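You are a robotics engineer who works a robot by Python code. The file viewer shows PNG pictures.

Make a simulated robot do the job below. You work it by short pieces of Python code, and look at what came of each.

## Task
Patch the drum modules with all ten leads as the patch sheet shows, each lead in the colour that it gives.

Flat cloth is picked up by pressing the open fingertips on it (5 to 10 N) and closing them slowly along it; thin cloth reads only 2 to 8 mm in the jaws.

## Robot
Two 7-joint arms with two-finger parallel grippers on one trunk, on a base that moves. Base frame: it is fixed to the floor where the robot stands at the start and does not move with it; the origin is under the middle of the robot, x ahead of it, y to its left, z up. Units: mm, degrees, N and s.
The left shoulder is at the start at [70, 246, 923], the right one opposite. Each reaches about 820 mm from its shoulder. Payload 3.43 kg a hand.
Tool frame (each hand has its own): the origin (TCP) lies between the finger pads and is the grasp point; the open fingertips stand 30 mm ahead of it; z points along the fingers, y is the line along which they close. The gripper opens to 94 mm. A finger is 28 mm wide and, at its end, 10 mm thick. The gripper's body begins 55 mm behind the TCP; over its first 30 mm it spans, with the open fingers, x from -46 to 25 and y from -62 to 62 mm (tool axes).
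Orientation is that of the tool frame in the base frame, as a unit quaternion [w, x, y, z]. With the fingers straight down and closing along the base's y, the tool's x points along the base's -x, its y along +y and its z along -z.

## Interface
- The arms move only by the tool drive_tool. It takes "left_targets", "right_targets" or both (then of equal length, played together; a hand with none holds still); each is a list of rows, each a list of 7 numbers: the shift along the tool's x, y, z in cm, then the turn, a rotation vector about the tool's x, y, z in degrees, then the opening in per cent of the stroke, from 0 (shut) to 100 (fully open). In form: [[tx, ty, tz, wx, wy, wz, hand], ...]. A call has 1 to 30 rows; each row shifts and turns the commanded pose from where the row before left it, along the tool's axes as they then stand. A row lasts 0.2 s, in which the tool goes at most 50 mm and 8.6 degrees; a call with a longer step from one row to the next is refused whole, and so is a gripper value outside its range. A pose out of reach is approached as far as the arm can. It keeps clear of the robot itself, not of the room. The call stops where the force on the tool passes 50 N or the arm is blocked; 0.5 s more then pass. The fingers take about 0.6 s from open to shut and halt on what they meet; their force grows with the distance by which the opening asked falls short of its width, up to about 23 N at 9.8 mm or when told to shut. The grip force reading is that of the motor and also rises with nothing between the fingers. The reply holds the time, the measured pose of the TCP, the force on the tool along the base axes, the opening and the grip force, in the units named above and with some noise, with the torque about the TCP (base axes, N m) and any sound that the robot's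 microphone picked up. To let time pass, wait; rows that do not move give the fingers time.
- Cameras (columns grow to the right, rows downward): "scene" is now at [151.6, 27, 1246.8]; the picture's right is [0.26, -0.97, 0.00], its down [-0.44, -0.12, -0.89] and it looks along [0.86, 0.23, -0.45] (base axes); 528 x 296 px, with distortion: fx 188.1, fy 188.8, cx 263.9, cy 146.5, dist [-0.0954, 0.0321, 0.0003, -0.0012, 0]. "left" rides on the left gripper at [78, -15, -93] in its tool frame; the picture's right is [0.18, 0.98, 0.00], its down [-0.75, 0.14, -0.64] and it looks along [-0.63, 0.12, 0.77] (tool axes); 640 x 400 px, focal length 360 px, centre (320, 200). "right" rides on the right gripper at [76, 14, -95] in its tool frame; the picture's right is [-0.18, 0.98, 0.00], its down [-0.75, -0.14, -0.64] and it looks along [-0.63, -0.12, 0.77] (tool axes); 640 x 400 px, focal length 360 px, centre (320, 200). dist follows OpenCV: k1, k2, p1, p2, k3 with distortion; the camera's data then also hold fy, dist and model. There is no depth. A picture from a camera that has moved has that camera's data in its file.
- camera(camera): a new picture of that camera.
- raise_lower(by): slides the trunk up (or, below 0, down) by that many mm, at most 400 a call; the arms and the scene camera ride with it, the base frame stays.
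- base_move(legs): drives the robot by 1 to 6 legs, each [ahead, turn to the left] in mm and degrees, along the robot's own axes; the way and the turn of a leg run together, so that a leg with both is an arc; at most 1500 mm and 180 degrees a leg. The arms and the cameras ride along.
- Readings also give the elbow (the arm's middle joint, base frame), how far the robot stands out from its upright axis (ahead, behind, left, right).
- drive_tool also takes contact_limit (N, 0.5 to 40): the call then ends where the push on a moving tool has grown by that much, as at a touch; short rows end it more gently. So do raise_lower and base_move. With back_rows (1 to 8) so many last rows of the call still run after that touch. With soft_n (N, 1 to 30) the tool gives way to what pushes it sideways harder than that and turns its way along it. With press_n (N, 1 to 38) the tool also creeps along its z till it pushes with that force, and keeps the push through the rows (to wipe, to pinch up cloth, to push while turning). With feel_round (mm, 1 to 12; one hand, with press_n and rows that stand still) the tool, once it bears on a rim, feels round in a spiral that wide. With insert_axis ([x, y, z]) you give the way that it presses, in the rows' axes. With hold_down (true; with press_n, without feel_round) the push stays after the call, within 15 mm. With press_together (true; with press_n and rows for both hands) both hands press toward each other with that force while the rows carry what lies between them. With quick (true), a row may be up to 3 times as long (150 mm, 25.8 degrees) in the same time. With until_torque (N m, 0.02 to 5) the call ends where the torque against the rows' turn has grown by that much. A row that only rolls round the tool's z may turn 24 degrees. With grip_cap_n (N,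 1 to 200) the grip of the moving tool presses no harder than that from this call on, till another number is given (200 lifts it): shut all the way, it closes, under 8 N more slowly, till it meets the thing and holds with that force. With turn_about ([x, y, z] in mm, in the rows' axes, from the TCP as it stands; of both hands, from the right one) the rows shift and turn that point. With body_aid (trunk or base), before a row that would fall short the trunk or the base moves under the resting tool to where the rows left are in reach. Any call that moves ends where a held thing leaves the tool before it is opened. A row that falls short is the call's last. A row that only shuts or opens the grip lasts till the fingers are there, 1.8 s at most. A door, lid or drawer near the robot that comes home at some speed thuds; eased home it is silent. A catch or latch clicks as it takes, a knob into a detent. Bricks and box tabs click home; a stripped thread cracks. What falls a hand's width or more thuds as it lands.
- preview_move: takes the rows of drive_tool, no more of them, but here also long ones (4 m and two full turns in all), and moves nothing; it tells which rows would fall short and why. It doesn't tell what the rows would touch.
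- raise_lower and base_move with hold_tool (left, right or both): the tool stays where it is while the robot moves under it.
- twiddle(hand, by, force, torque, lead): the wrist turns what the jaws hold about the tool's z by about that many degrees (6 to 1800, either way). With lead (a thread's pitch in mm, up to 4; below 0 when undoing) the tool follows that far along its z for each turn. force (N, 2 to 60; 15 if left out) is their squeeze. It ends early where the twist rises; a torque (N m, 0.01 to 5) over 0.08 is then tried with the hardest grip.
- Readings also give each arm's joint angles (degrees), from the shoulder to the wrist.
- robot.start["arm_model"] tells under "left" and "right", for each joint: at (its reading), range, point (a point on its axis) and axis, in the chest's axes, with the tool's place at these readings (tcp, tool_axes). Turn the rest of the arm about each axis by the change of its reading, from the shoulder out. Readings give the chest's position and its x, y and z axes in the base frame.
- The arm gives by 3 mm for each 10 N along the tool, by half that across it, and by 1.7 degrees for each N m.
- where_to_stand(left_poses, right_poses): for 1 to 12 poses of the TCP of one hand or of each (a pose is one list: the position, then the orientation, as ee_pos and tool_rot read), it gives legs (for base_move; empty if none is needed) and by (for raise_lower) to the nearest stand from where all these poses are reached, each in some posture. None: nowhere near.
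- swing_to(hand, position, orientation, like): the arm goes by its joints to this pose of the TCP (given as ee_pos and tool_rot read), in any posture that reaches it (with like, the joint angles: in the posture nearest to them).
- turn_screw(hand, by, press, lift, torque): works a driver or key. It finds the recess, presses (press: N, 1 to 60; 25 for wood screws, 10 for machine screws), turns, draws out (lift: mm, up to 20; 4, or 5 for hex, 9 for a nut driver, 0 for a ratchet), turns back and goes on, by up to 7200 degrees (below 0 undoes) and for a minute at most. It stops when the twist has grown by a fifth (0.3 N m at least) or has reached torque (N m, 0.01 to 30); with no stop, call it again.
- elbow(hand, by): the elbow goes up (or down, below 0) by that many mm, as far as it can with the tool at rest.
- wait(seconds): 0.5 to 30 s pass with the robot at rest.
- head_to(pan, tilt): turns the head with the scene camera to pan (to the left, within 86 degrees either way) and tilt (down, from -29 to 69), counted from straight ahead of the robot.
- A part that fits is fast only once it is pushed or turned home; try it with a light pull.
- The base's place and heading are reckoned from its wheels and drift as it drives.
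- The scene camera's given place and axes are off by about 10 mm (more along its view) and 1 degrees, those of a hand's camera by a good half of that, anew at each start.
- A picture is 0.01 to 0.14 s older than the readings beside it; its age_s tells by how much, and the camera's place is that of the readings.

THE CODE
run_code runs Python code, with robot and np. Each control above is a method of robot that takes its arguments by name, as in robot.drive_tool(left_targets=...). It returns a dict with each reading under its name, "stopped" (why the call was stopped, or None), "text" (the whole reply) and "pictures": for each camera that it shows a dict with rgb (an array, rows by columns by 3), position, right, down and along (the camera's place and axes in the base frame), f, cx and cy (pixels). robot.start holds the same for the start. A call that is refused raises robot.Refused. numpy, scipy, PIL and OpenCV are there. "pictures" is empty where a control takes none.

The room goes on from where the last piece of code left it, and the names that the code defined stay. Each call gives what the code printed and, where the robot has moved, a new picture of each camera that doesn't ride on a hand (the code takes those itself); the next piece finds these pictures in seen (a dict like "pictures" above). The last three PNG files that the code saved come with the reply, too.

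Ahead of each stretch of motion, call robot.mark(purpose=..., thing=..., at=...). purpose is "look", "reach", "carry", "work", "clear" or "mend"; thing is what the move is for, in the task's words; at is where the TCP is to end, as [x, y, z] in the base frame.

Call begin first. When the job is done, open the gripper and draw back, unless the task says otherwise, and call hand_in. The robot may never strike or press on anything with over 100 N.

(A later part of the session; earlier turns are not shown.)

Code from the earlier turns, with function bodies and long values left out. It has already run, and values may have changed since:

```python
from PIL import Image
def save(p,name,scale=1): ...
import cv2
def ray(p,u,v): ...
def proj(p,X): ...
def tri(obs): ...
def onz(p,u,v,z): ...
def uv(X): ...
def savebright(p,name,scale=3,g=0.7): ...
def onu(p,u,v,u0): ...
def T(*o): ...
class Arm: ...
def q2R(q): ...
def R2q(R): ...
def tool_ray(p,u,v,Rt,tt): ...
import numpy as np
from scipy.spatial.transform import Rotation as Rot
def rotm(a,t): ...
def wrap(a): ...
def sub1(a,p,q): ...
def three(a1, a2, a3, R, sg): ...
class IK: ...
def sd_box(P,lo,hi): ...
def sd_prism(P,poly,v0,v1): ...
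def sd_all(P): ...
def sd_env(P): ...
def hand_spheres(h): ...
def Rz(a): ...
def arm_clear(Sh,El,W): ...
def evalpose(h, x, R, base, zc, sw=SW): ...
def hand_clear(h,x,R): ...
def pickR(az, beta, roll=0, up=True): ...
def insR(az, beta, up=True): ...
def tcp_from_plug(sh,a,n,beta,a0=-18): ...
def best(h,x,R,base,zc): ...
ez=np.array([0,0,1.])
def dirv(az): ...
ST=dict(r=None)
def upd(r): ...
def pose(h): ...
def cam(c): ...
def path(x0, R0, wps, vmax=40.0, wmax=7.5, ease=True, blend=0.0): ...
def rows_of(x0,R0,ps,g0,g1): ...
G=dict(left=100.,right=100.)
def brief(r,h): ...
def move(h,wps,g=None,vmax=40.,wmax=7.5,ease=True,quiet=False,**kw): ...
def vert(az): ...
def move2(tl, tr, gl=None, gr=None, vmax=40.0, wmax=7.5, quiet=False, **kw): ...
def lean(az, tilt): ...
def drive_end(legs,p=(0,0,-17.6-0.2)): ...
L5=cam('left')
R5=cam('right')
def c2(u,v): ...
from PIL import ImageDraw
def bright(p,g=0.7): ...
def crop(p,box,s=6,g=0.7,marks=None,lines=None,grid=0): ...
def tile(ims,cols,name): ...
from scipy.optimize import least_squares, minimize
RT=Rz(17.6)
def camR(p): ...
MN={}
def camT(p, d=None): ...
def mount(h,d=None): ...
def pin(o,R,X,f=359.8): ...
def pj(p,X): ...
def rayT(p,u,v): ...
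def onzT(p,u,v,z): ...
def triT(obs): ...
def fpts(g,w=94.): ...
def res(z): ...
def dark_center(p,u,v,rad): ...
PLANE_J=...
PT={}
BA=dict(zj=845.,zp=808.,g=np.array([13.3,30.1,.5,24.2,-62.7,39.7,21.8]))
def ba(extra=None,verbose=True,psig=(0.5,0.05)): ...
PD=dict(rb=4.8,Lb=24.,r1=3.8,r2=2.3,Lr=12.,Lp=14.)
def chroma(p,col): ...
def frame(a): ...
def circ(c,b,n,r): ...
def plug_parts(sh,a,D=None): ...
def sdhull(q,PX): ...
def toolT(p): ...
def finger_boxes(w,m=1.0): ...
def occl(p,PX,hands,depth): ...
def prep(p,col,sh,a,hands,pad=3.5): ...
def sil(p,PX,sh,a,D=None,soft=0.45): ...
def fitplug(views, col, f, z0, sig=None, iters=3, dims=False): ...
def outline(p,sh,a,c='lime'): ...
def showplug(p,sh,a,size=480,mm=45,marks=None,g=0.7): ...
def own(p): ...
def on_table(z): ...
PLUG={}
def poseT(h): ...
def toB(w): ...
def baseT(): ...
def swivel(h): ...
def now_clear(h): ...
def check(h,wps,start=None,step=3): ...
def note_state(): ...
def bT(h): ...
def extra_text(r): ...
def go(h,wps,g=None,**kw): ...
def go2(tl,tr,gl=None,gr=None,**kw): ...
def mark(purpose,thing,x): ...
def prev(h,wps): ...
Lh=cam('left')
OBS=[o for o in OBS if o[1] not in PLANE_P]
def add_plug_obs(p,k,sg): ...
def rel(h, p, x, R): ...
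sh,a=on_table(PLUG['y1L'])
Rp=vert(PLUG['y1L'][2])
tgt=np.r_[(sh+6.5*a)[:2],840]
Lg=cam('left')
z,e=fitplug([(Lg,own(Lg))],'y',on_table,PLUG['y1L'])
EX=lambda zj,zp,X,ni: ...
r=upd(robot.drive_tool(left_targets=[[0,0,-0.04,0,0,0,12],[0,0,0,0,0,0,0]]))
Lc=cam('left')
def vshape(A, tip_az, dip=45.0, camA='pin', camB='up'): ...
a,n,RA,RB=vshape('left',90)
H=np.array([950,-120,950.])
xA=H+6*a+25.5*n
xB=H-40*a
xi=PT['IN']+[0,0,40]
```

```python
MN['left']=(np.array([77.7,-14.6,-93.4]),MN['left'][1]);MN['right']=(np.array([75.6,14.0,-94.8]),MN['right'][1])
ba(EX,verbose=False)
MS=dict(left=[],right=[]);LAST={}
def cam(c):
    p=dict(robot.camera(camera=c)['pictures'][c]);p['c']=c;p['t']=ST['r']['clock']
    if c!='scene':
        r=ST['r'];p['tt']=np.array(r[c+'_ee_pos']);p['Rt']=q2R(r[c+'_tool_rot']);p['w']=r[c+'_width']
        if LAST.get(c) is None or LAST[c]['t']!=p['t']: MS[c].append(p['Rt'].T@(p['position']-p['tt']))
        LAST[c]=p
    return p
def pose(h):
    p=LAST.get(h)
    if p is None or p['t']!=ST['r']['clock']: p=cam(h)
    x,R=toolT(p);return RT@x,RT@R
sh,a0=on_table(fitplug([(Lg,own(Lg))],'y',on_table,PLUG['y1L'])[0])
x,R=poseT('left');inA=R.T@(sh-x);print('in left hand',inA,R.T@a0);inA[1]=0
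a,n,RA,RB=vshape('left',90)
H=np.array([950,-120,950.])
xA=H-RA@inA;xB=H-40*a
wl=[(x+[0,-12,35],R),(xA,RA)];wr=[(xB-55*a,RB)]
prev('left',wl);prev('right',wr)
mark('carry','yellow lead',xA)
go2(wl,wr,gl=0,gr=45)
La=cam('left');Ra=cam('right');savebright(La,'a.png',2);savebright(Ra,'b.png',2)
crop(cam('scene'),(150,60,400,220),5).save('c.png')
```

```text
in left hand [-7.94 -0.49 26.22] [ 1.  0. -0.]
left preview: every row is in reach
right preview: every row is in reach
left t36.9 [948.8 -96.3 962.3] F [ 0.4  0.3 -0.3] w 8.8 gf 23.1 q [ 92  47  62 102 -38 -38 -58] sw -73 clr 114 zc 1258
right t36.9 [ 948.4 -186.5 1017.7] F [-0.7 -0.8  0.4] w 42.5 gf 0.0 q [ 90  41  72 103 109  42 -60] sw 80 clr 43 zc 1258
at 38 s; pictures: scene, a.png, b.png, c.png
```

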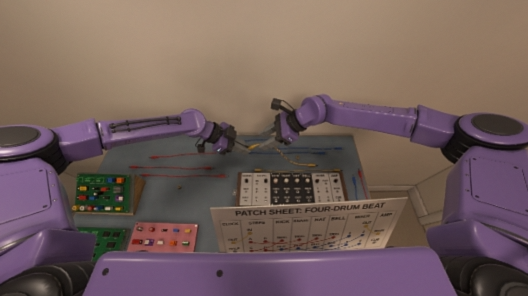

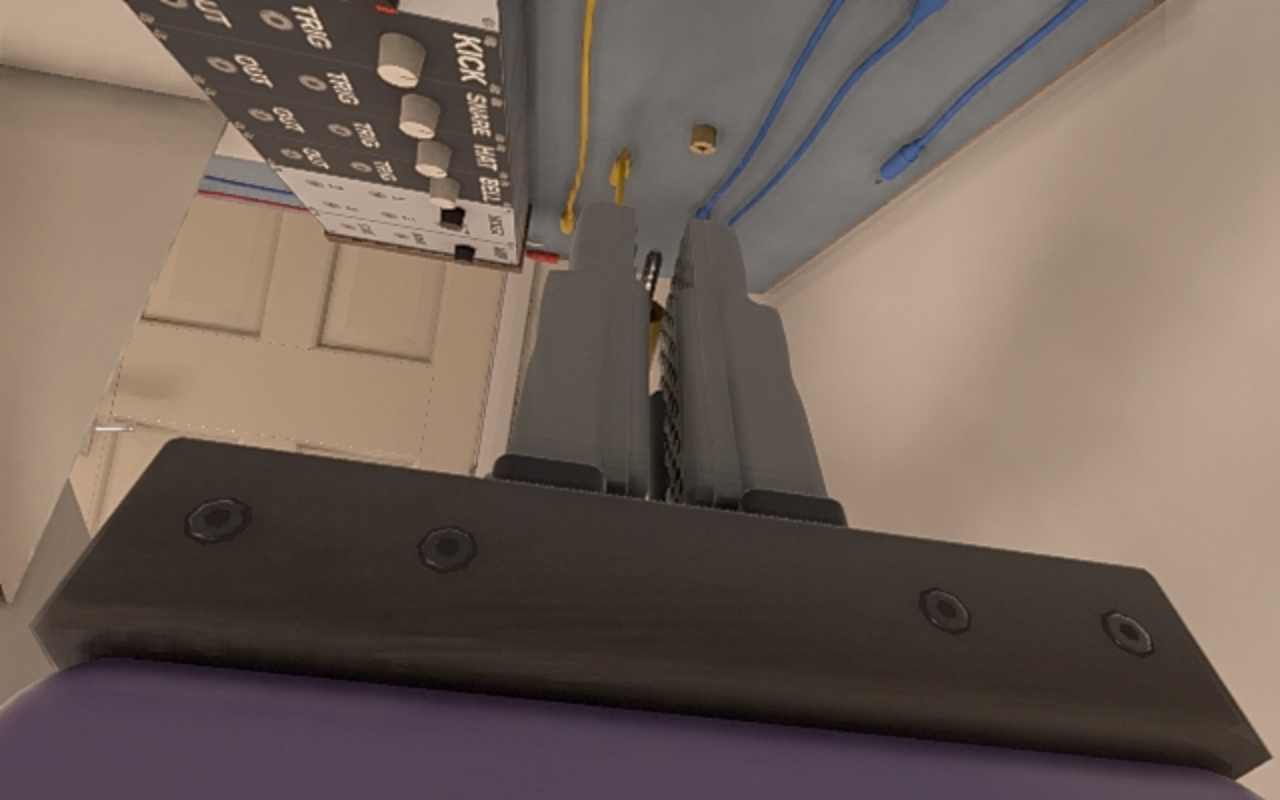

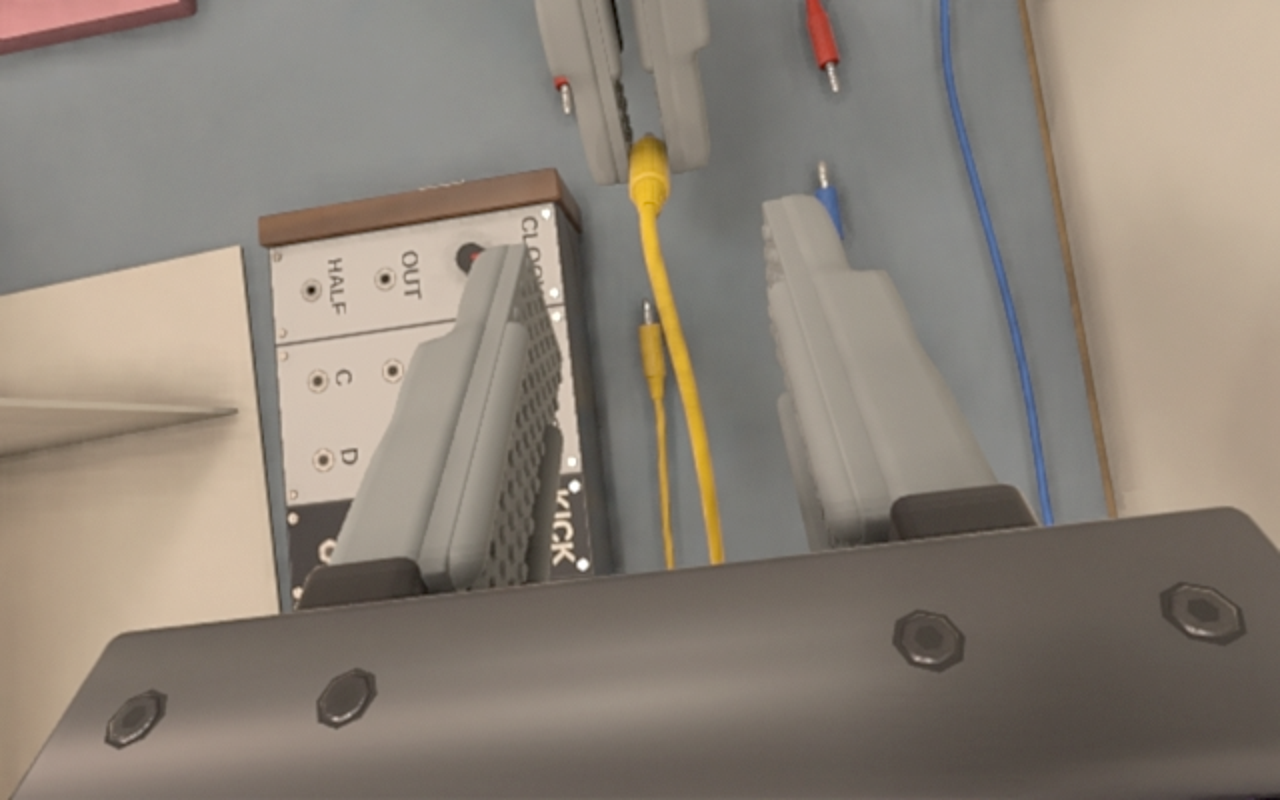

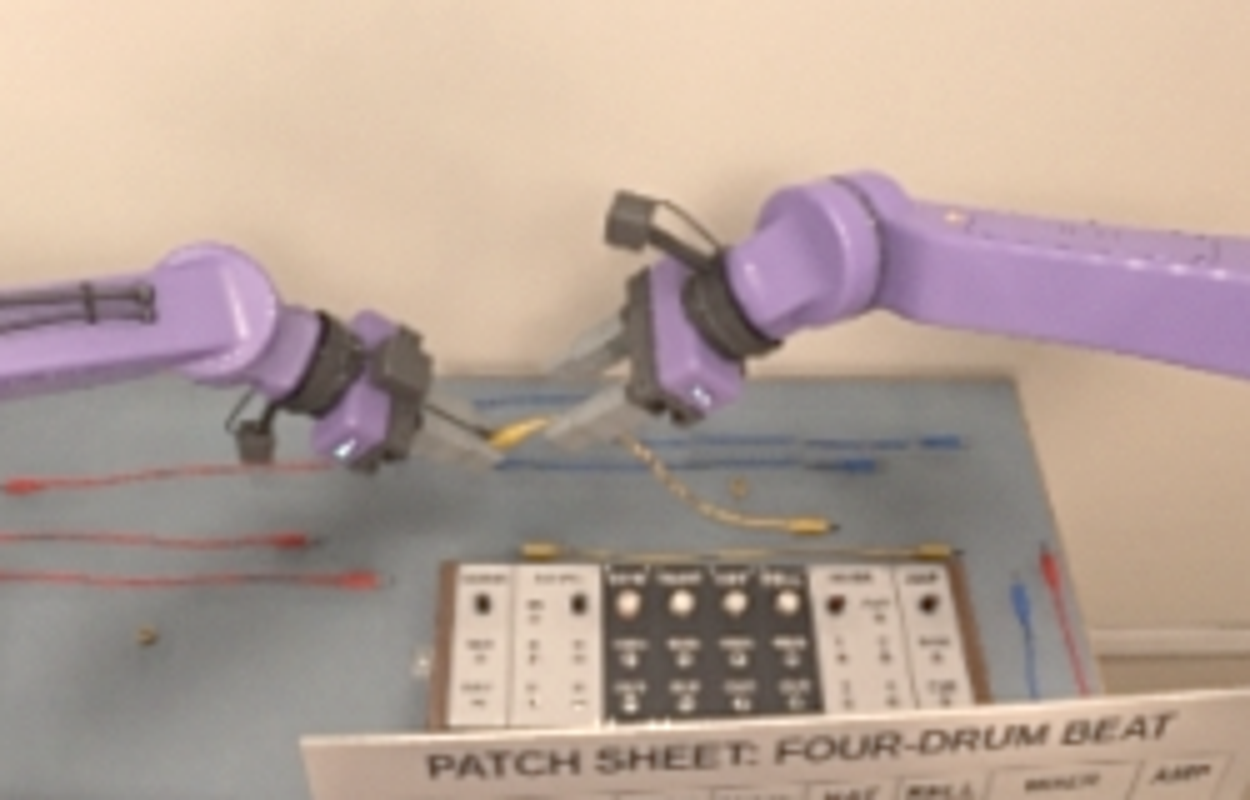

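```python
def ortho(p,c,half=8,res=0.1,z=None,e1=None,e2=None):
    n=int(2*half/res)+1;g=np.linspace(-half,half,n);A_,B_=np.meshgrid(g,g)
    X=np.array([c[0],c[1],BA['zj'] if z is None else z])+(-B_.ravel())[:,None]*np.array([1.,0,0])+(-A_.ravel())[:,None]*np.array([0,1.,0])
    q=pj(p,X).astype(np.float32)
    return cv2.remap(p['rgb'],q[:,0].reshape(n,n),q[:,1].reshape(n,n),cv2.INTER_CUBIC),X.reshape(n,n,3)
def find_jack(p,k,search=3.0):
    im,X=ortho(p,PT[k]);g=im.astype(float).mean(2)
    yy,xx=np.mgrid[-40:41,-40:41];r=np.hypot(xx,yy)*0.1
    core=(r<1.5).astype(float);ring=((r>2.2)&(r<3.5)).astype(float);K=ring/ring.sum()-core/core.sum()
    rsp=cv2.filter2D(cv2.GaussianBlur(g,(0,0),2),-1,K);d=np.linalg.norm(X[...,:2]-PT[k][:2],axis=2);rsp[d>search]=-1e9
    i=np.unravel_index(np.argmax(rsp),rsp.shape);return X[i],float(rsp[i]/(g.mean()+10)),im,i
def hands_now(): return [(*poseT(h),ST['r'][h+'_width']) for h in ('left','right')]
def jacks_in(p,names=None,hands=None,show='a.png',search=3.0):
    out={};ims=[]
    for k in names or PLANE_J:
        q=pj(p,PT[k]+np.array([[0,0,0],[4,0,0],[-4,0,0],[0,4,0],[0,-4,0]]));o,R=camT(p)
        if (PT[k]-o)@R[:,2]<20 or q.min()<1 or q[:,0].max()>638 or q[:,1].max()>398: continue
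        if occl(p,q,hands or own(p),np.linalg.norm(PT[k]-o)).any(): continue
        X,sc,im,i=find_jack(p,k,search);out[k]=(X,sc)
        I=Image.fromarray(np.clip((im/max(im.max(),1))**0.8*255,0,255).astype(np.uint8));d=ImageDraw.Draw(I);d.ellipse([i[1]-18,i[0]-18,i[1]+18,i[0]+18],outline='lime');d.text((2,2),'%s %.2f'%(k,sc),fill='cyan');ims.append(I)
    if ims and show: tile(ims,8,show)
    return out
PT['B']=PT['A']+[-0.7,-34,0];PT['D']=PT['C']+[-0.7,-34,0];PT['KT']=PT['STr']+[0.8,41,0];PT['KO']=PT['SO']+[0.8,41,0]
ja=jacks_in(La,show='a.png',search=4);jb=jacks_in(Ra,show='b.png',search=4)
for j in (ja,jb): print({k:(np.round(v[0]-PT[k],1)[:2].tolist(),round(v[1],2)) for k,v in j.items()})
xa,Ra_=poseT('left');shp=xa+Ra_@inA;ap=Ra_[:,0]
print('pred',shp,ap)
showplug(Ra,shp,ap,size=700,mm=30).save('c.png')
```

```text
{'KT': ([-0.6, -0.6], 0.98), 'STr': ([-0.5, -0.6], 0.79), 'SO': ([-0.5, -0.5], 0.71), 'HT': ([-0.6, -0.6], 0.55), 'HO': ([-0.4, -0.6], 0.51), 'BT': ([-0.2, -0.7], 0.4), 'BO': ([-0.6, -0.6], 0.41), 'M1': ([-0.3, -0.4], 0.24), 'M2': ([-0.5, -1.0], 0.15), 'M3': ([-0.2, -0.7], 0.19), 'M4': ([-0.2, 0.2], 0.16), 'MO': ([-0.2, 3.9], 0.26), 'MAIN': ([-0.2, -1.5], 0.18), 'CUE': ([-0.1, -0.2], 0.17)}
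{'CLK': ([-1.0, 2.8], 0.69), 'HALF': ([-1.1, 2.7], 0.66), 'C': ([-1.4, 2.8], 0.58)}
pred [ 949.02 -120.13  949.35] [ 0.    0.71 -0.71]
at 38 s; pictures: a.png, b.png, c.png
```

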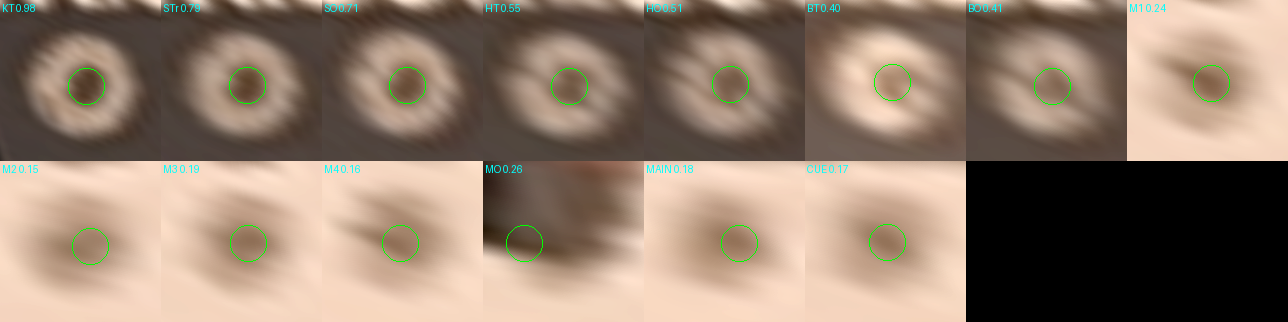

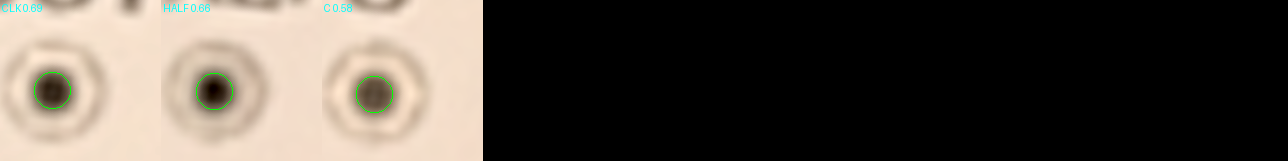

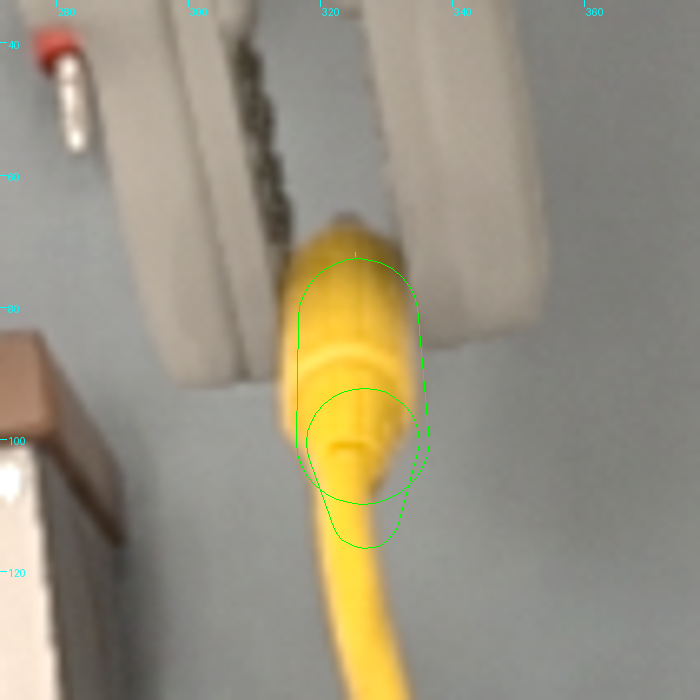

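```python
def add_jacks(p,j,names,sg=0.4):
    for k in names:
        c=pj(p,j[k][0])[0];OBS.append((p,k,c[0],c[1],sg))
add_jacks(La,ja,['KT','STr','SO','HT','HO','BT','BO','M1','M3'])
add_jacks(Ra,jb,['CLK','HALF','C'])
OBS.append((Ra,'D',*dark_center(Ra,161,229.5,3),0.4));OBS.append((Ra,'A',*dark_center(Ra,196,185,3),0.5))
add_plug_obs(Ra,'r3R',0.6)
PLUG['y2L'],e=add_plug_obs(Ra,'y2L',0.9)
ba(EX)
xa,Ra_=poseT('left');shp=xa+Ra_@inA;ap=Ra_[:,0]
def inpitch(z):  # plug in the left hand's pad plane, plus lateral offset
    aa=Ra_@np.array([np.cos(np.radians(z[2])),0,np.sin(np.radians(z[2]))]);return xa+Ra_@np.array([inA[0],z[0],z[1]]),aa
z,e=fitplug([(Ra,hands_now())],'y',inpitch,[0,inA[2],0]);print(z,e,inA)
f=pj(Ra,fpts(BA['g'],8.8)[:4]@Ra_.T+xa)
tile([showplug(Ra,shp,ap,size=600,mm=30,marks=f),showplug(Ra,*inpitch(z),size=600,mm=30),showplug(La,shp,ap,size=600,mm=30),showplug(Lc,toolT(Lc)[0]+toolT(Lc)[1]@inA,toolT(Lc)[1][:,0],size=600,mm=30)],2,'a.png')
```

```text
DL [-1.28  8.41 -2.96  0.48 -0.14 -0.46] [-3.38  0.88  5.31  0.07  0.32  0.05] 
g [ 13.58  30.37   0.91  24.09 -63.29  39.87  21.87] zj 846.2496891257241 zp 805.072002991562 cost 31.030867243143277
left 27 rms 0.31 e [ 0.07  0.01  0.15 -0.01 -0.    0.  ]
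right 27 rms 0.36 e [ 0.23  0.03 -0.07 -0.02 -0.02 -0.01]
left 4 rms 0.57 e [-0.07  0.86 -0.9   0.03 -0.01 -0.01]
left 3 rms 0.88 e [-0.37 -0.02  0.07  0.    0.01 -0.  ]
left 9 rms 0.11 e [-0.12  0.06 -0.06  0.01  0.   -0.01]
right 7 rms 0.38 e [ 0.26 -1.08 -0.32 -0.05 -0.02 -0.  ]
[-0.64 24.16  2.33] 0.043676369395384496 [-7.94  0.   26.22]
at 38 s; pictures: a.png
```

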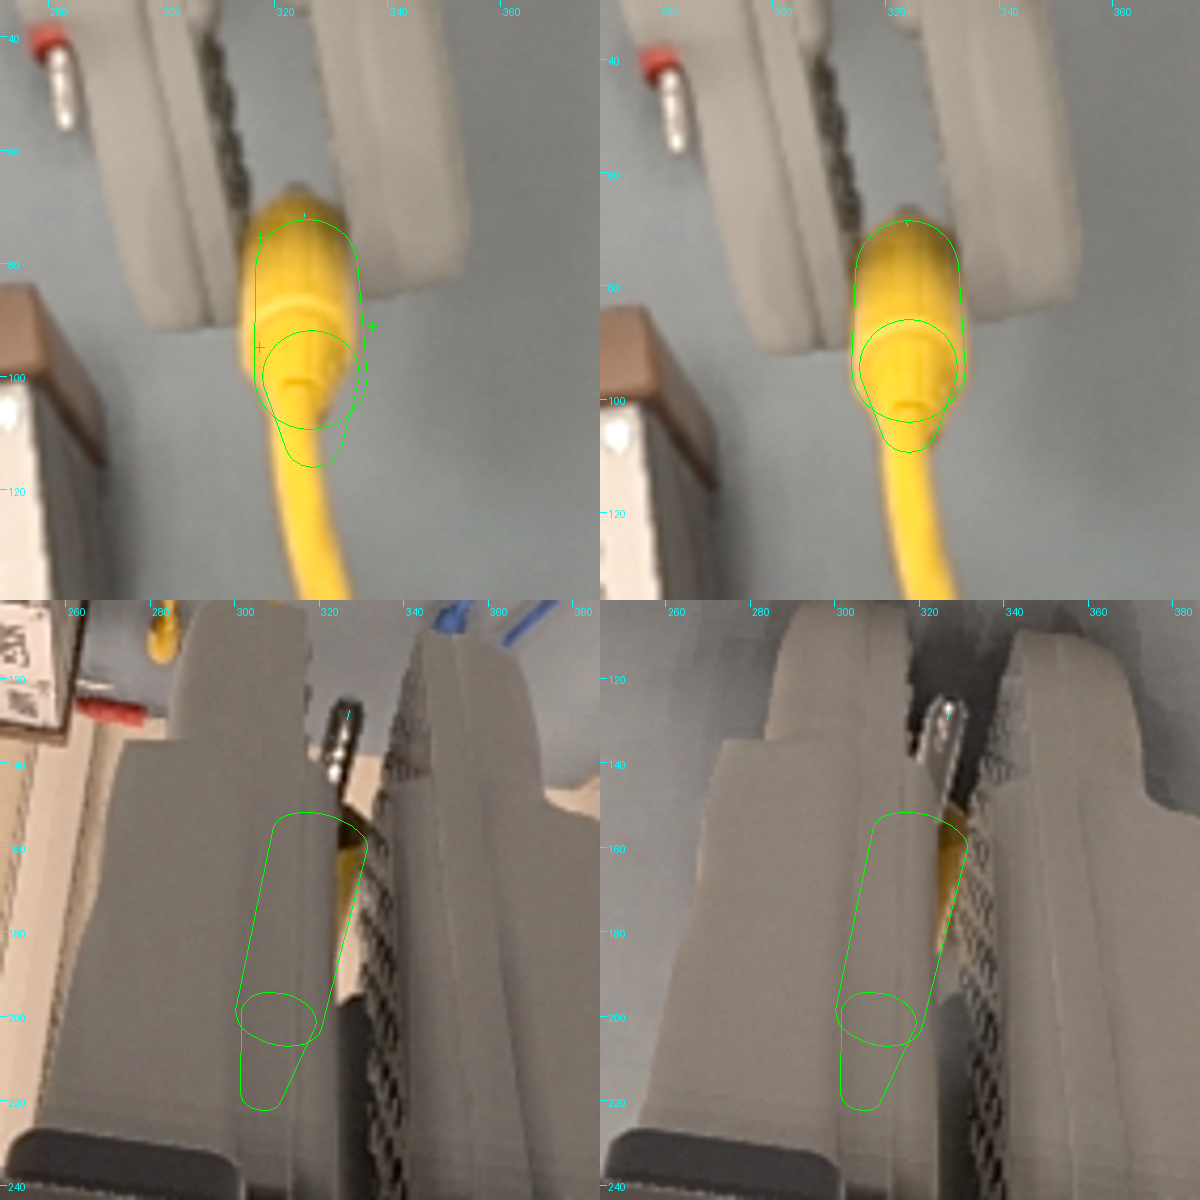

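```python
shp,ap=inpitch(z)
def Bpose(sh,a,xhint,stick=8.5,xoff=0.):
    a=a/np.linalg.norm(a);x=xhint-(xhint@a)*a;x/=np.linalg.norm(x);R=np.stack([x,np.cross(a,x),a],1)
    return sh-(30+stick)*a-xoff*x,R
xb,Rb=Bpose(shp,ap,-Ra_[:,2])
prev('right',[(xb,Rb)])
mark('reach','yellow lead',xb)
go('right',[(xb,Rb)],g=26,vmax=20)
Rb1=cam('right');savebright(Rb1,'a.png',2)
xa,Ra_=poseT('left')
z2,e=fitplug([(Rb1,hands_now())],'y',inpitch,z);print(z2,e)
x,R=poseT('right');s_,a_=inpitch(z2);print('in right',R.T@(s_-x),R.T@a_)
showplug(Rb1,s_,a_,size=700,mm=30).save('b.png')
```

```text
right preview: every row is in reach
right t39.3 [ 950.6 -145.   980.4] F [ 0.3 -0.2  0.4] w 24.6 gf 0.1 q [ 88  32  70  98 105  38 -53] sw 78 clr 32 zc 1258
[ 1.19 22.6   4.98] 0.10041788115071652
in right [ 0.75 -0.48 39.7 ] [-0.05 -0.    1.  ]
at 39 s; pictures: scene, a.png, b.png
```

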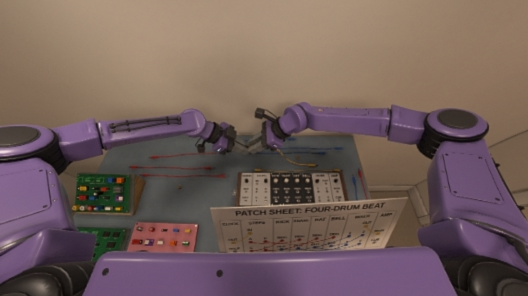

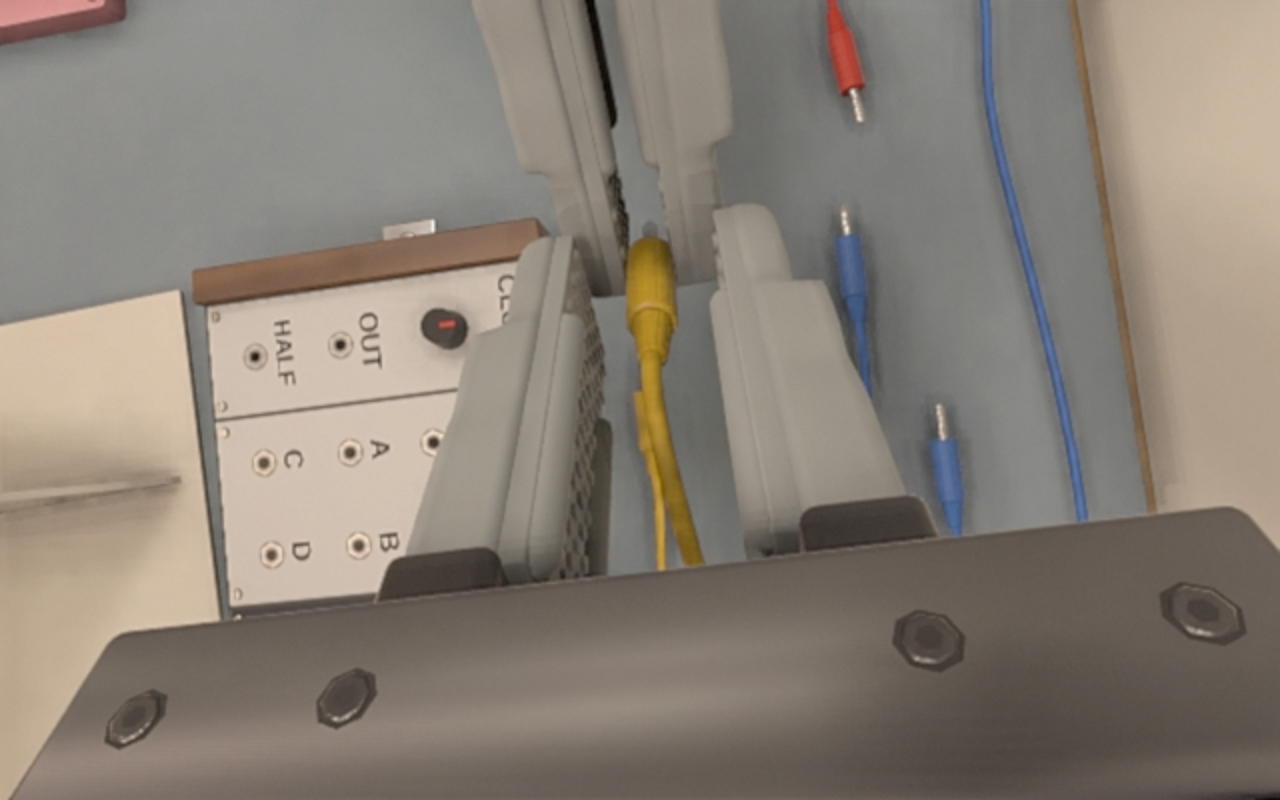

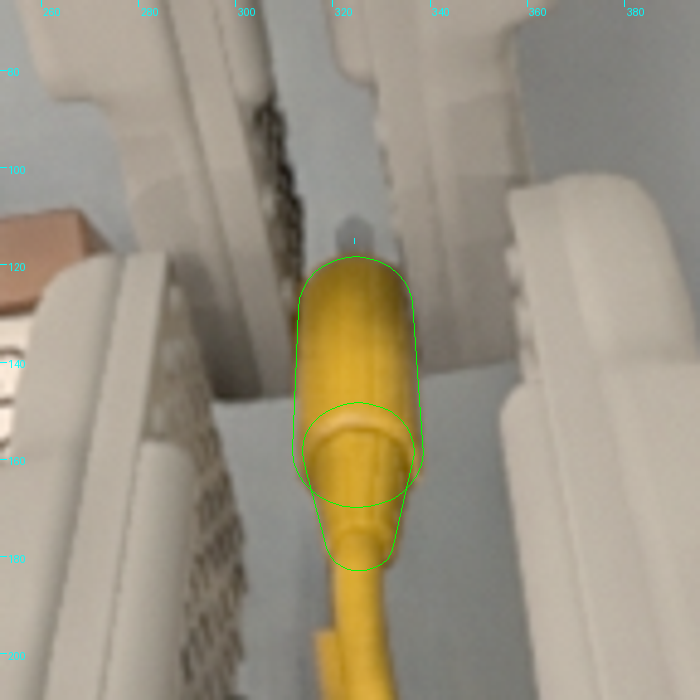

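```python
def side_ortho(p,sh,a,half=(42,20),res=0.08,wid=10):
    # picture resampled on the plane through the axis that faces the camera
    o,_=camT(p);b=np.cross(a,sh-o);b/=np.linalg.norm(b)
    s=np.arange(-half[0],half[1],res);t=np.arange(-wid,wid,res);S_,T_=np.meshgrid(s,t)
    q=pj(p,sh+S_.ravel()[:,None]*a+T_.ravel()[:,None]*b).astype(np.float32)
    im=Image.fromarray(cv2.remap(bright(p),q[:,0].reshape(S_.shape),q[:,1].reshape(S_.shape),cv2.INTER_CUBIC));d=ImageDraw.Draw(im)
    for k in range(-40,21,5):
        x=(k+half[0])/res;d.line([x,0,x,25],fill='cyan');d.text((x+2,25),str(k),fill='cyan');d.line([x,im.height-25,x,im.height],fill='cyan')
    for k in (-5,0,5): y=(k+wid)/res;d.line([0,y,15,y],fill='cyan');d.line([im.width-15,y,im.width,y],fill='cyan')
    return im
ims=[]
for p,k in ((Lh,'r1R'),(Lg,'r1R'),(Lg,'r3R'),(Lh,'y1L'),(Rb1,'b3L'),(Rb1,'b2L')):
    zz,e=fitplug([(p,own(p))],k[0],on_table,PLUG[k]);s_,a_=on_table(zz);o,_=camT(p);d=(s_-10*a_-o);print(k,zz,np.degrees(np.arccos(d@a_/np.linalg.norm(d))))
    ims.append(side_ortho(p,s_,a_))
tile(ims,2,'a.png')
```

```text
r1R [904.75 -13.51 -91.36] 71.53624042930907
r1R [905.63 -11.92 -91.49] 65.7485687060066
r3R [1029.7   -26.53  -84.69] 60.24304177710397
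y1L [969.43 -24.92  86.83] 117.42929917472813
b3L [1019.69  -84.33   89.59] 78.5255425623697
b2L [1043.65 -168.87   88.84] 94.31822979735101
at 39 s; pictures: a.png
```

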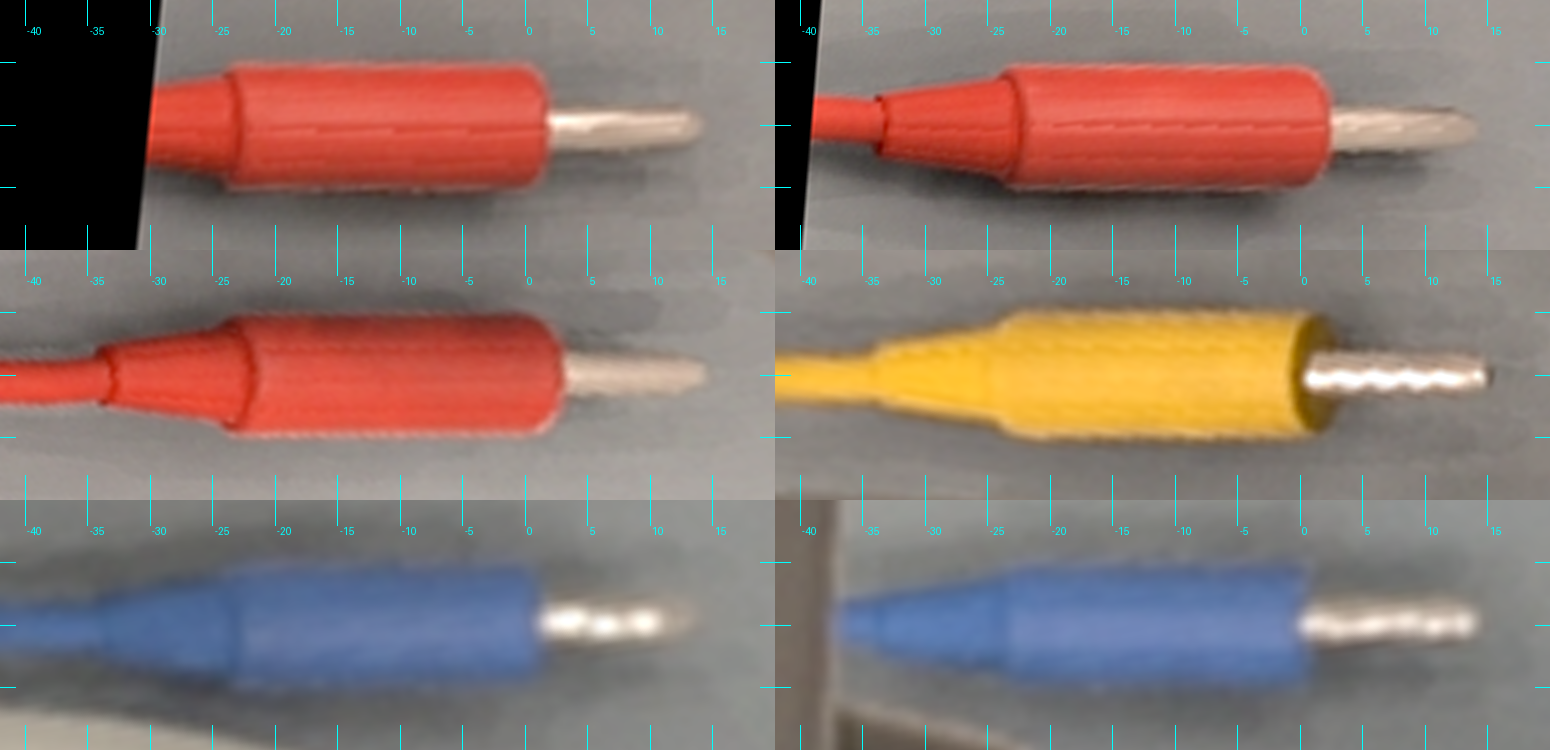

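```python
PD.update(rb=4.75,Lb=23.7,r1=3.95,r2=2.45,Lr=10.3,Lp=14.2)
def tops(p,sh,a):
    a,b,n=frame(a)
    return np.array([pj(p,circ(sh+a*s,b,n,r))[:,1].min() for s,r in ((13.8,0.95),(-0.3,4.75),(-24,3.9),(-34,2.45))])
for p,obs,zz in ((Rb1,[110,118.5,153.5,174.5],z2),(Ra,[65.5,67.8,89,100.3],z)):
    s=least_squares(lambda q:tops(p,*inpitch([zz[0],q[0],q[1]]))-obs,[25,0]);print(s.x,s.fun)
    print(fitplug([(p,hands_now() if p is Rb1 else own(p))],'y',inpitch,zz))
print(np.degrees(Rot.from_matrix(poseT('right')[1].T@poseT('left')[1]).as_rotvec()), poseT('right')[1].T@poseT('left')[1][:,0])
```

```text
[22.14  0.69] [ 0.14 -0.26  0.21 -0.09]
(array([ 1.19, 22.53,  5.16]), 0.09634617397383727)
[23.81 -0.37] [-0.02  0.2  -0.56  0.39]
(array([-0.84, 24.26,  2.63]), 0.05565226522635191)
[  0.18 -87.77   0.12] [ 0.04 -0.    1.  ]
at 39 s; pictures: none, as the robot has not moved
```

```python
s_,a_=inpitch([1.19,22.2,0.3]);x,R=poseT('right');print('in right',R.T@(s_-x),R.T@a_)
jb=jacks_in(Rb1,hands=hands_now(),show=None);print({k:(np.round(v[0]-PT[k],1)[:2].tolist(),round(v[1],2)) for k,v in jb.items()})
add_jacks(Rb1,jb,[k for k in jb if jb[k][1]>0.4])
st=(R.T@(s_-x))[2]-30
xb,Rb=Bpose(s_,a_,R[:,0],stick=st-0.7)
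rows=rows_of(RT@x,RT@R,[(RT@xb,RT@Rb,1)],G['right'],16)+[[0,0,0,0,0,0,0]];print(np.array(rows))
mark('reach','yellow lead',xb)
r=upd(robot.drive_tool(right_targets=rows));G['right']=0;bT('right');bT('left');extra_text(r)
Rb2=cam('right')
if 7<r['right_width']<10.5:
    x,R=poseT('left');xo=x-R[:,2]*60+R[:,0]*15
    mark('clear','yellow lead',xo)
    rows=[[0,0,0,0,0,0,26]]+rows_of(RT@x,RT@R,path(RT@x,RT@R,toB([(xo,R)]),30),26,30)
    r=upd(robot.drive_tool(left_targets=rows));G['left']=30;bT('left');bT('right');extra_text(r)
Rb3=cam('right');Lb3=cam('left')
tile([crop(Rb2,(265,70,385,190),5.5,grid=20),crop(Rb3,(265,70,385,190),5.5,grid=20)],2,'a.png');savebright(Lb3,'b.png',2)
```

```text
in right [ 1.14 -0.47 39.68] [ 0.03 -0.    1.  ]
{'CLK': ([1.8, 2.1], 0.69), 'HALF': ([1.9, 2.0], 0.67), 'A': ([1.8, 2.2], 0.67), 'C': ([1.8, 2.2], 0.61), 'D': ([2.0, 2.1], 0.65)}
[[-0.02 -0.04  0.07  0.03  1.93  0.   16.  ]
 [ 0.    0.    0.    0.    0.    0.    0.  ]]
right t40.2 [ 949.4 -145.2  978.8] F [-0.3 -2.2  2. ] w 8.7 gf 23.0 q [ 87  33  71  98 106  37 -55] sw 79 clr 30 zc 1258
left t40.2 [949.8 -96.2 962.5] F [ 0.9  2.6 -1.1] w 8.8 gf 22.5 q [ 92  47  62 102 -38 -38 -58] sw -73 clr 114 zc 1258
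left t42.5 [949.1 -43.2 994.2] F [ 0.3 -0.4  0.3] w 27.8 gf 0.0 q [ 96  57  62 104 -33 -47 -60] sw -74 clr 114 zc 1258
right t42.5 [ 948.1 -144.2  978.2] F [-0.3 -0.5  0.2] w 8.7 gf 23.3 q [ 86  33  71  98 106  37 -55] sw 79 clr 30 zc 1258
at 42 s; pictures: scene, a.png, b.png
```

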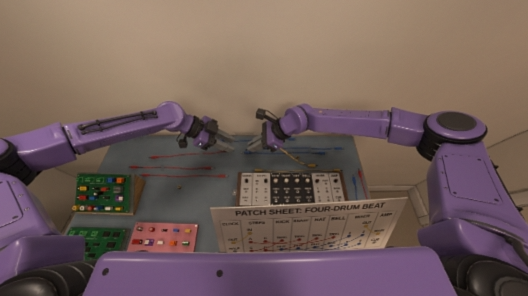

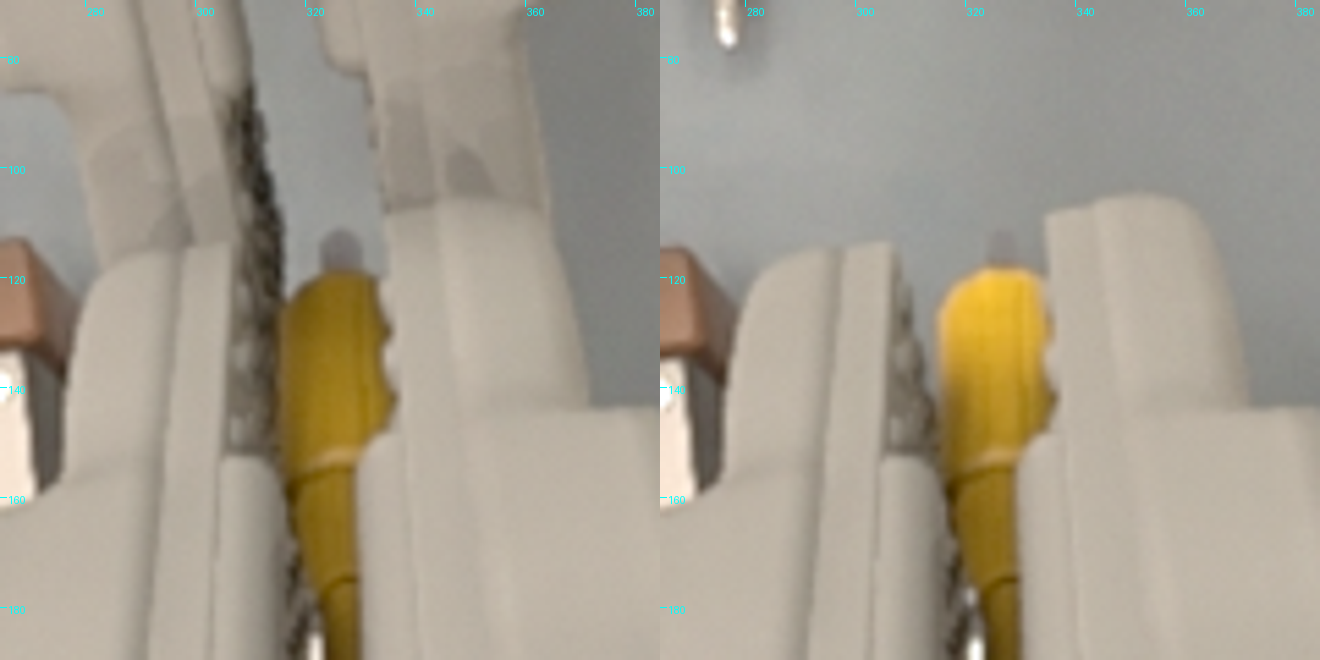

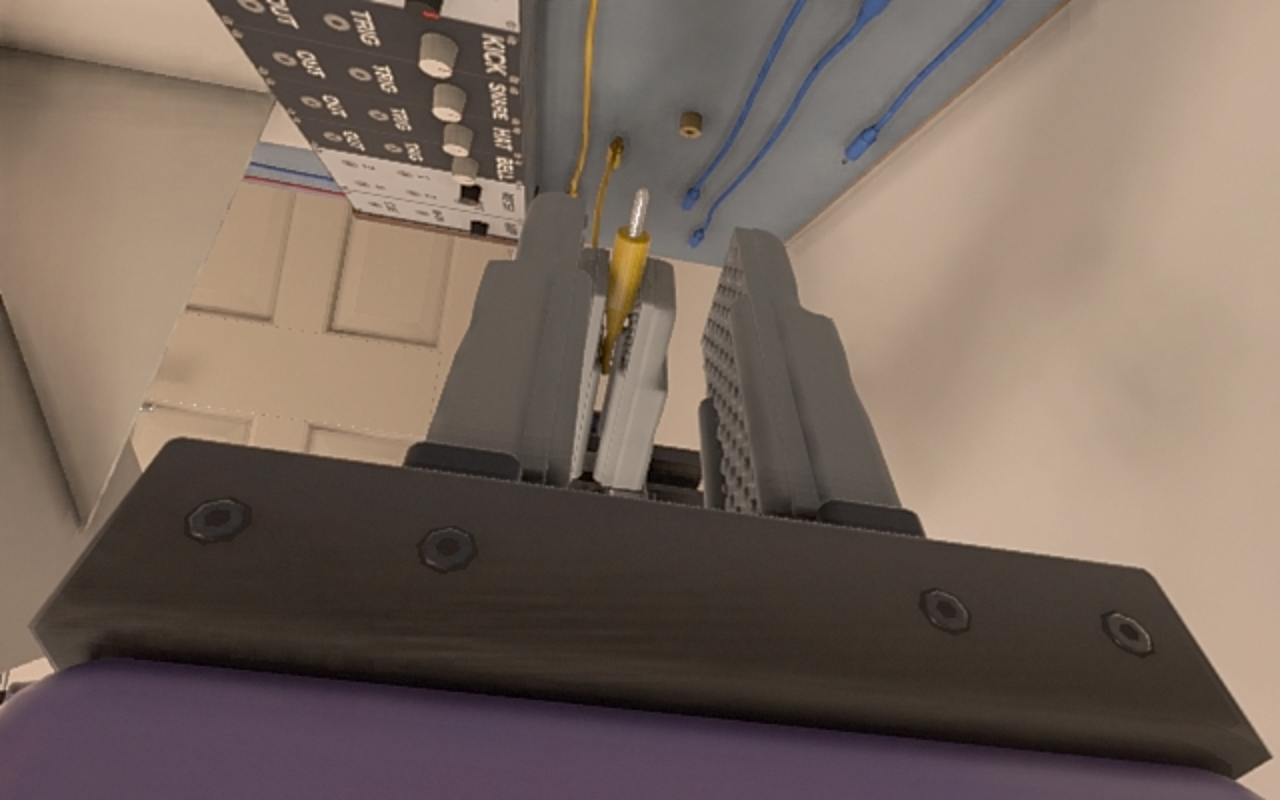

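```python
def inhand_pose(p,q):
    x,R=toolT(p);b=np.radians(q[2]);return x+R@np.array([q[0],0,q[1]]),R@np.array([np.sin(b),0,np.cos(b)])
for zs in (37,39,41):
    s=least_squares(lambda q:tops(Rb3,*inhand_pose(Rb3,[q[0],zs,q[1]]))-[111.3,118.3,153.5,174.7],[0,0]);print(zs,s.x,s.fun)
s_,a_=inhand_pose(Rb3,[0.8,39,0]);x,R=toolT(Rb3)
f=pj(Lb3,fpts(BA['g'],8.7)[:4]@R.T+x);f2=pin(*mount('right'),fpts(BA['g'],8.7)[:4])
tile([showplug(Lb3,s_,a_,size=750,mm=30,marks=f),showplug(Rb3,s_,a_,size=750,mm=25,marks=f2)],2,'a.png')
xi=PT['IN']+[0,0,39]
for az in (90,135,180):
    print(az);check('right',[(xi+[0,0,45],vert(az)),(xi,vert(az))],step=100)
    e=evalpose('right',xi,vert(az),*baseT());Q,sw,m,c,El=e
    for s0 in (30,48,60,72,78,84):
        k=np.abs(sw-s0)<1;print('  ',s0,np.round(np.degrees(Q[k])).astype(int).tolist(),c[k][:1],El[k][:1])
```

```text
37 [2.3  0.29] [-0.25  0.28  0.19 -0.24]
39 [1.23 0.86] [-0.36  0.41  0.27 -0.35]
41 [0.15 1.43] [-0.46  0.54  0.35 -0.45]
90
0 [ 941. -144.  975.] hand 117 swivel ik (-6, 120) clear (-6, 84) maxc 101
8 [ 855. -146.  885.] hand 73 swivel ik (18, 120) clear (18, 78) maxc 82
   30 [[114, -14, 36, 98, 112, 38, -18]] [81.6] [[ 803.22 -333.3  1349.18]]
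   48 [[105, -3, 45, 98, -64, -52, -167], [105, -3, 45, 98, 89, 52, -14]] [66.58] [[ 824.67 -383.74 1310.54]]
   60 [[97, 3, 53, 98, -70, -62, -162], [97, 3, 53, 98, 76, 62, -15]] [49.9] [[ 830.99 -413.18 1277.35]]
   72 [[89, 8, 61, 98, -75, -72, -159], [89, 8, 61, 98, 65, 72, -19]] [31.16] [[ 830.55 -437.74 1239.87]]
   78 [[85, 11, 65, 98, -78, -77, -158], [85, 11, 65, 98, 59, 77, -21]] [21.3] [[ 827.8  -447.84 1220.03]]
   84 [[80, 13, 69, 98, -80, -82, -157], [80, 13, 69, 98, 53, 82, -24]] [9.11] [[ 823.39 -456.34 1199.74]]
135
0 [ 943. -144.  975.] hand 112 swivel ik (-6, 120) clear (-6, 84) maxc 101
10 [ 855. -146.  885.] hand 64 swivel ik (18, 120) clear (18, 78) maxc 82
   30 [[114, -14, 36, 98, -49, -38, 137], [114, -14, 36, 98, 112, 38, -63]] [81.6] [[ 803.22 -333.3  1349.18]]
   48 [[105, -3, 45, 98, -64, -52, 148], [105, -3, 45, 98, 89, 52, -59]] [66.58] [[ 824.67 -383.74 1310.54]]
   60 [[97, 3, 53, 98, -70, -62, 153], [97, 3, 53, 98, 76, 62, -60]] [49.9] [[ 830.99 -413.18 1277.35]]
   72 [[89, 8, 61, 98, -75, -72, 156], [89, 8, 61, 98, 65, 72, -64]] [31.16] [[ 830.55 -437.74 1239.87]]
   78 [[85, 11, 65, 98, -78, -77, 157], [85, 11, 65, 98, 59, 77, -66]] [21.3] [[ 827.8  -447.84 1220.03]]
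   84 [[80, 13, 69, 98, -80, -82, 158], [80, 13, 69, 98, 53, 82, -69]] [9.11] [[ 823.39 -456.34 1199.74]]
180
0 [ 945. -144.  976.] hand 110 swivel ik (-6, 120) clear (-6, 84) maxc 100
15 [ 855. -146.  885.] hand 27 swivel ik (18, 120) clear (18, 78) maxc 82
   30 [[114, -14, 36, 98, -49, -38, 92], [114, -14, 36, 98, 112, 38, -108]] [81.6] [[ 803.22 -333.3  1349.18]]
   48 [[105, -3, 45, 98, -64, -52, 103], [105, -3, 45, 98, 89, 52, -104]] [66.58] [[ 824.67 -383.74 1310.54]]
   60 [[97, 3, 53, 98, -70, -62, 108], [97, 3, 53, 98, 76, 62, -105]] [49.9] [[ 830.99 -413.18 1277.35]]
   72 [[89, 8, 61, 98, -75, -72, 111], [89, 8, 61, 98, 65, 72, -109]] [31.16] [[ 830.55 -437.74 1239.87]]
   78 [[85, 11, 65, 98, -78, -77, 112], [85, 11, 65, 98, 59, 77, -111]] [21.3] [[ 827.8  -447.84 1220.03]]
   84 [[80, 13, 69, 98, -80, -82, 113], [80, 13, 69, 98, 53, 82, -114]] [9.11] [[ 823.39 -456.34 1199.74]]
at 42 s; pictures: a.png
```

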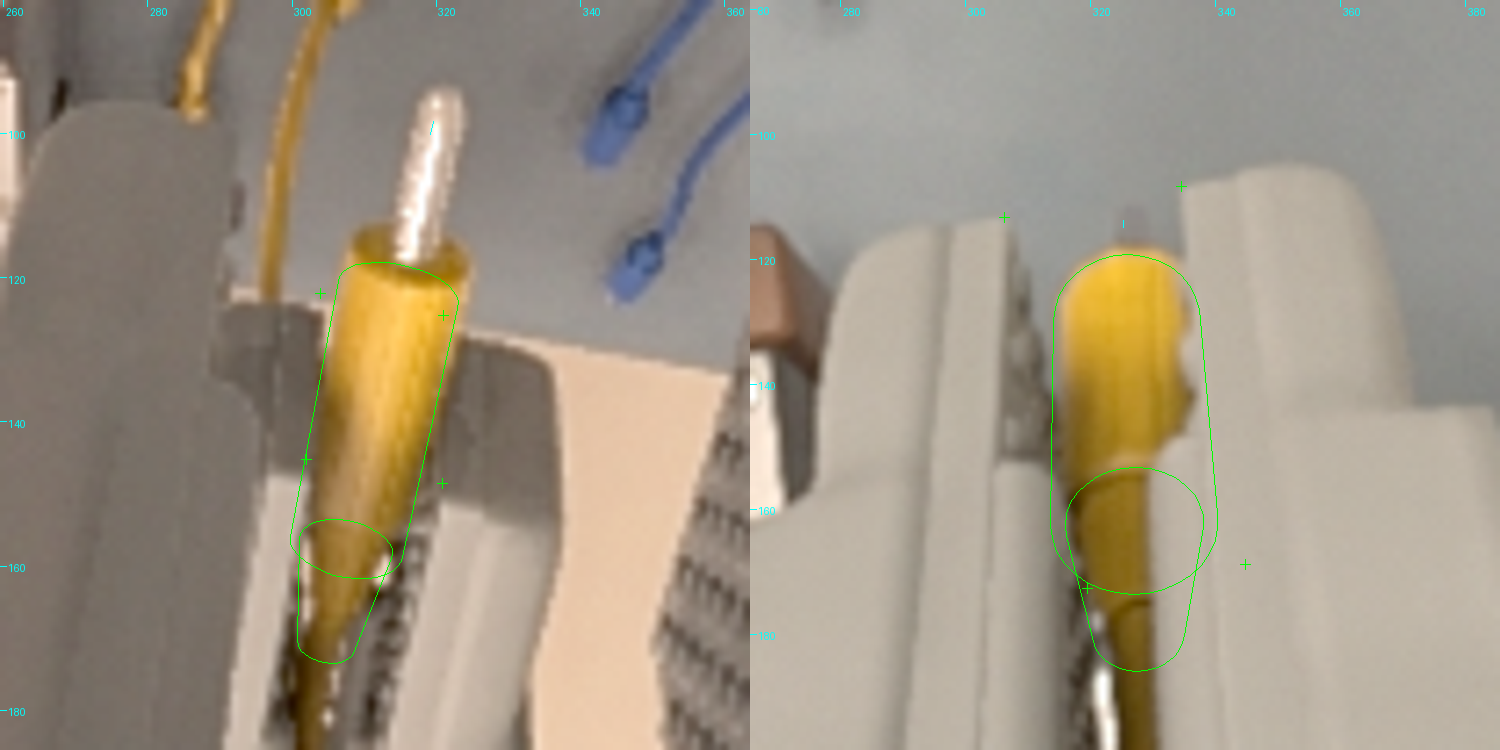

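```python
def Rfor(az,pitch=0.):
    # tool pose that sets a plug with this in-hand pitch upright
    return vert(az)@rotm(np.array([0,1.,0]),np.radians(-pitch))
q=[0.0,41.3,1.2]
Ri=Rfor(90,q[2]);print(Ri@np.array([np.sin(np.radians(q[2])),0,np.cos(np.radians(q[2]))]))
def tcp_for(k,q,R,tip_h):
    sh=np.r_[PT[k][:2],BA['zj']+tip_h+PD['Lp']];return sh-R@np.array([q[0],0,q[1]])
xh=tcp_for('IN',q,Ri,9)
xl,Rl=poseT('left')
wl=[(xl+[5,45,45],Rl@Rz(-25)),(np.array([975,50,1085.]),Rl@Rz(-75))]
wr=[(xh+[10,0,35],Ri),(xh,Ri)]
prev('left',wl);prev('right',wr)
mark('carry','yellow lead to STEPS IN',xh)
go2(wl,wr,gl=45,gr=0)
Ri1=cam('right');savebright(Ri1,'a.png',2)
j=jacks_in(Ri1,show='b.png',search=4);print({k:(np.round(v[0]-PT[k],1)[:2].tolist(),round(v[1],2)) for k,v in j.items()})
crop(Ri1,(265,60,385,180),7,grid=20,marks=pj(Ri1,PT['IN'])).save('c.png')
```

```text
[ 0. -0. -1.]
left preview: every row is in reach
right preview: every row is in reach
left t45.6 [ 975.3   48.5 1085.9] F [0.3 0.3 0.8] w 42.2 gf 0.1 q [118  63  49  99 -15 -66  12] sw -71 clr 87 zc 1262
right t45.6 [ 857.  -143.9  912.2] F [-0.4 -0.8 -0.5] w 8.7 gf 23.5 q [104   1  50  99  85  59 -16] sw 53 clr 70 zc 1262
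{'CLK': ([1.2, 2.0], 0.66), 'HALF': ([1.4, 2.0], 0.61), 'IN': ([1.0, 2.2], 0.8), 'A': ([1.2, 2.0], 0.64), 'C': ([1.3, 2.1], 0.61), 'D': ([1.5, 2.0], 0.58)}
at 47 s; pictures: scene, a.png, b.png, c.png
```

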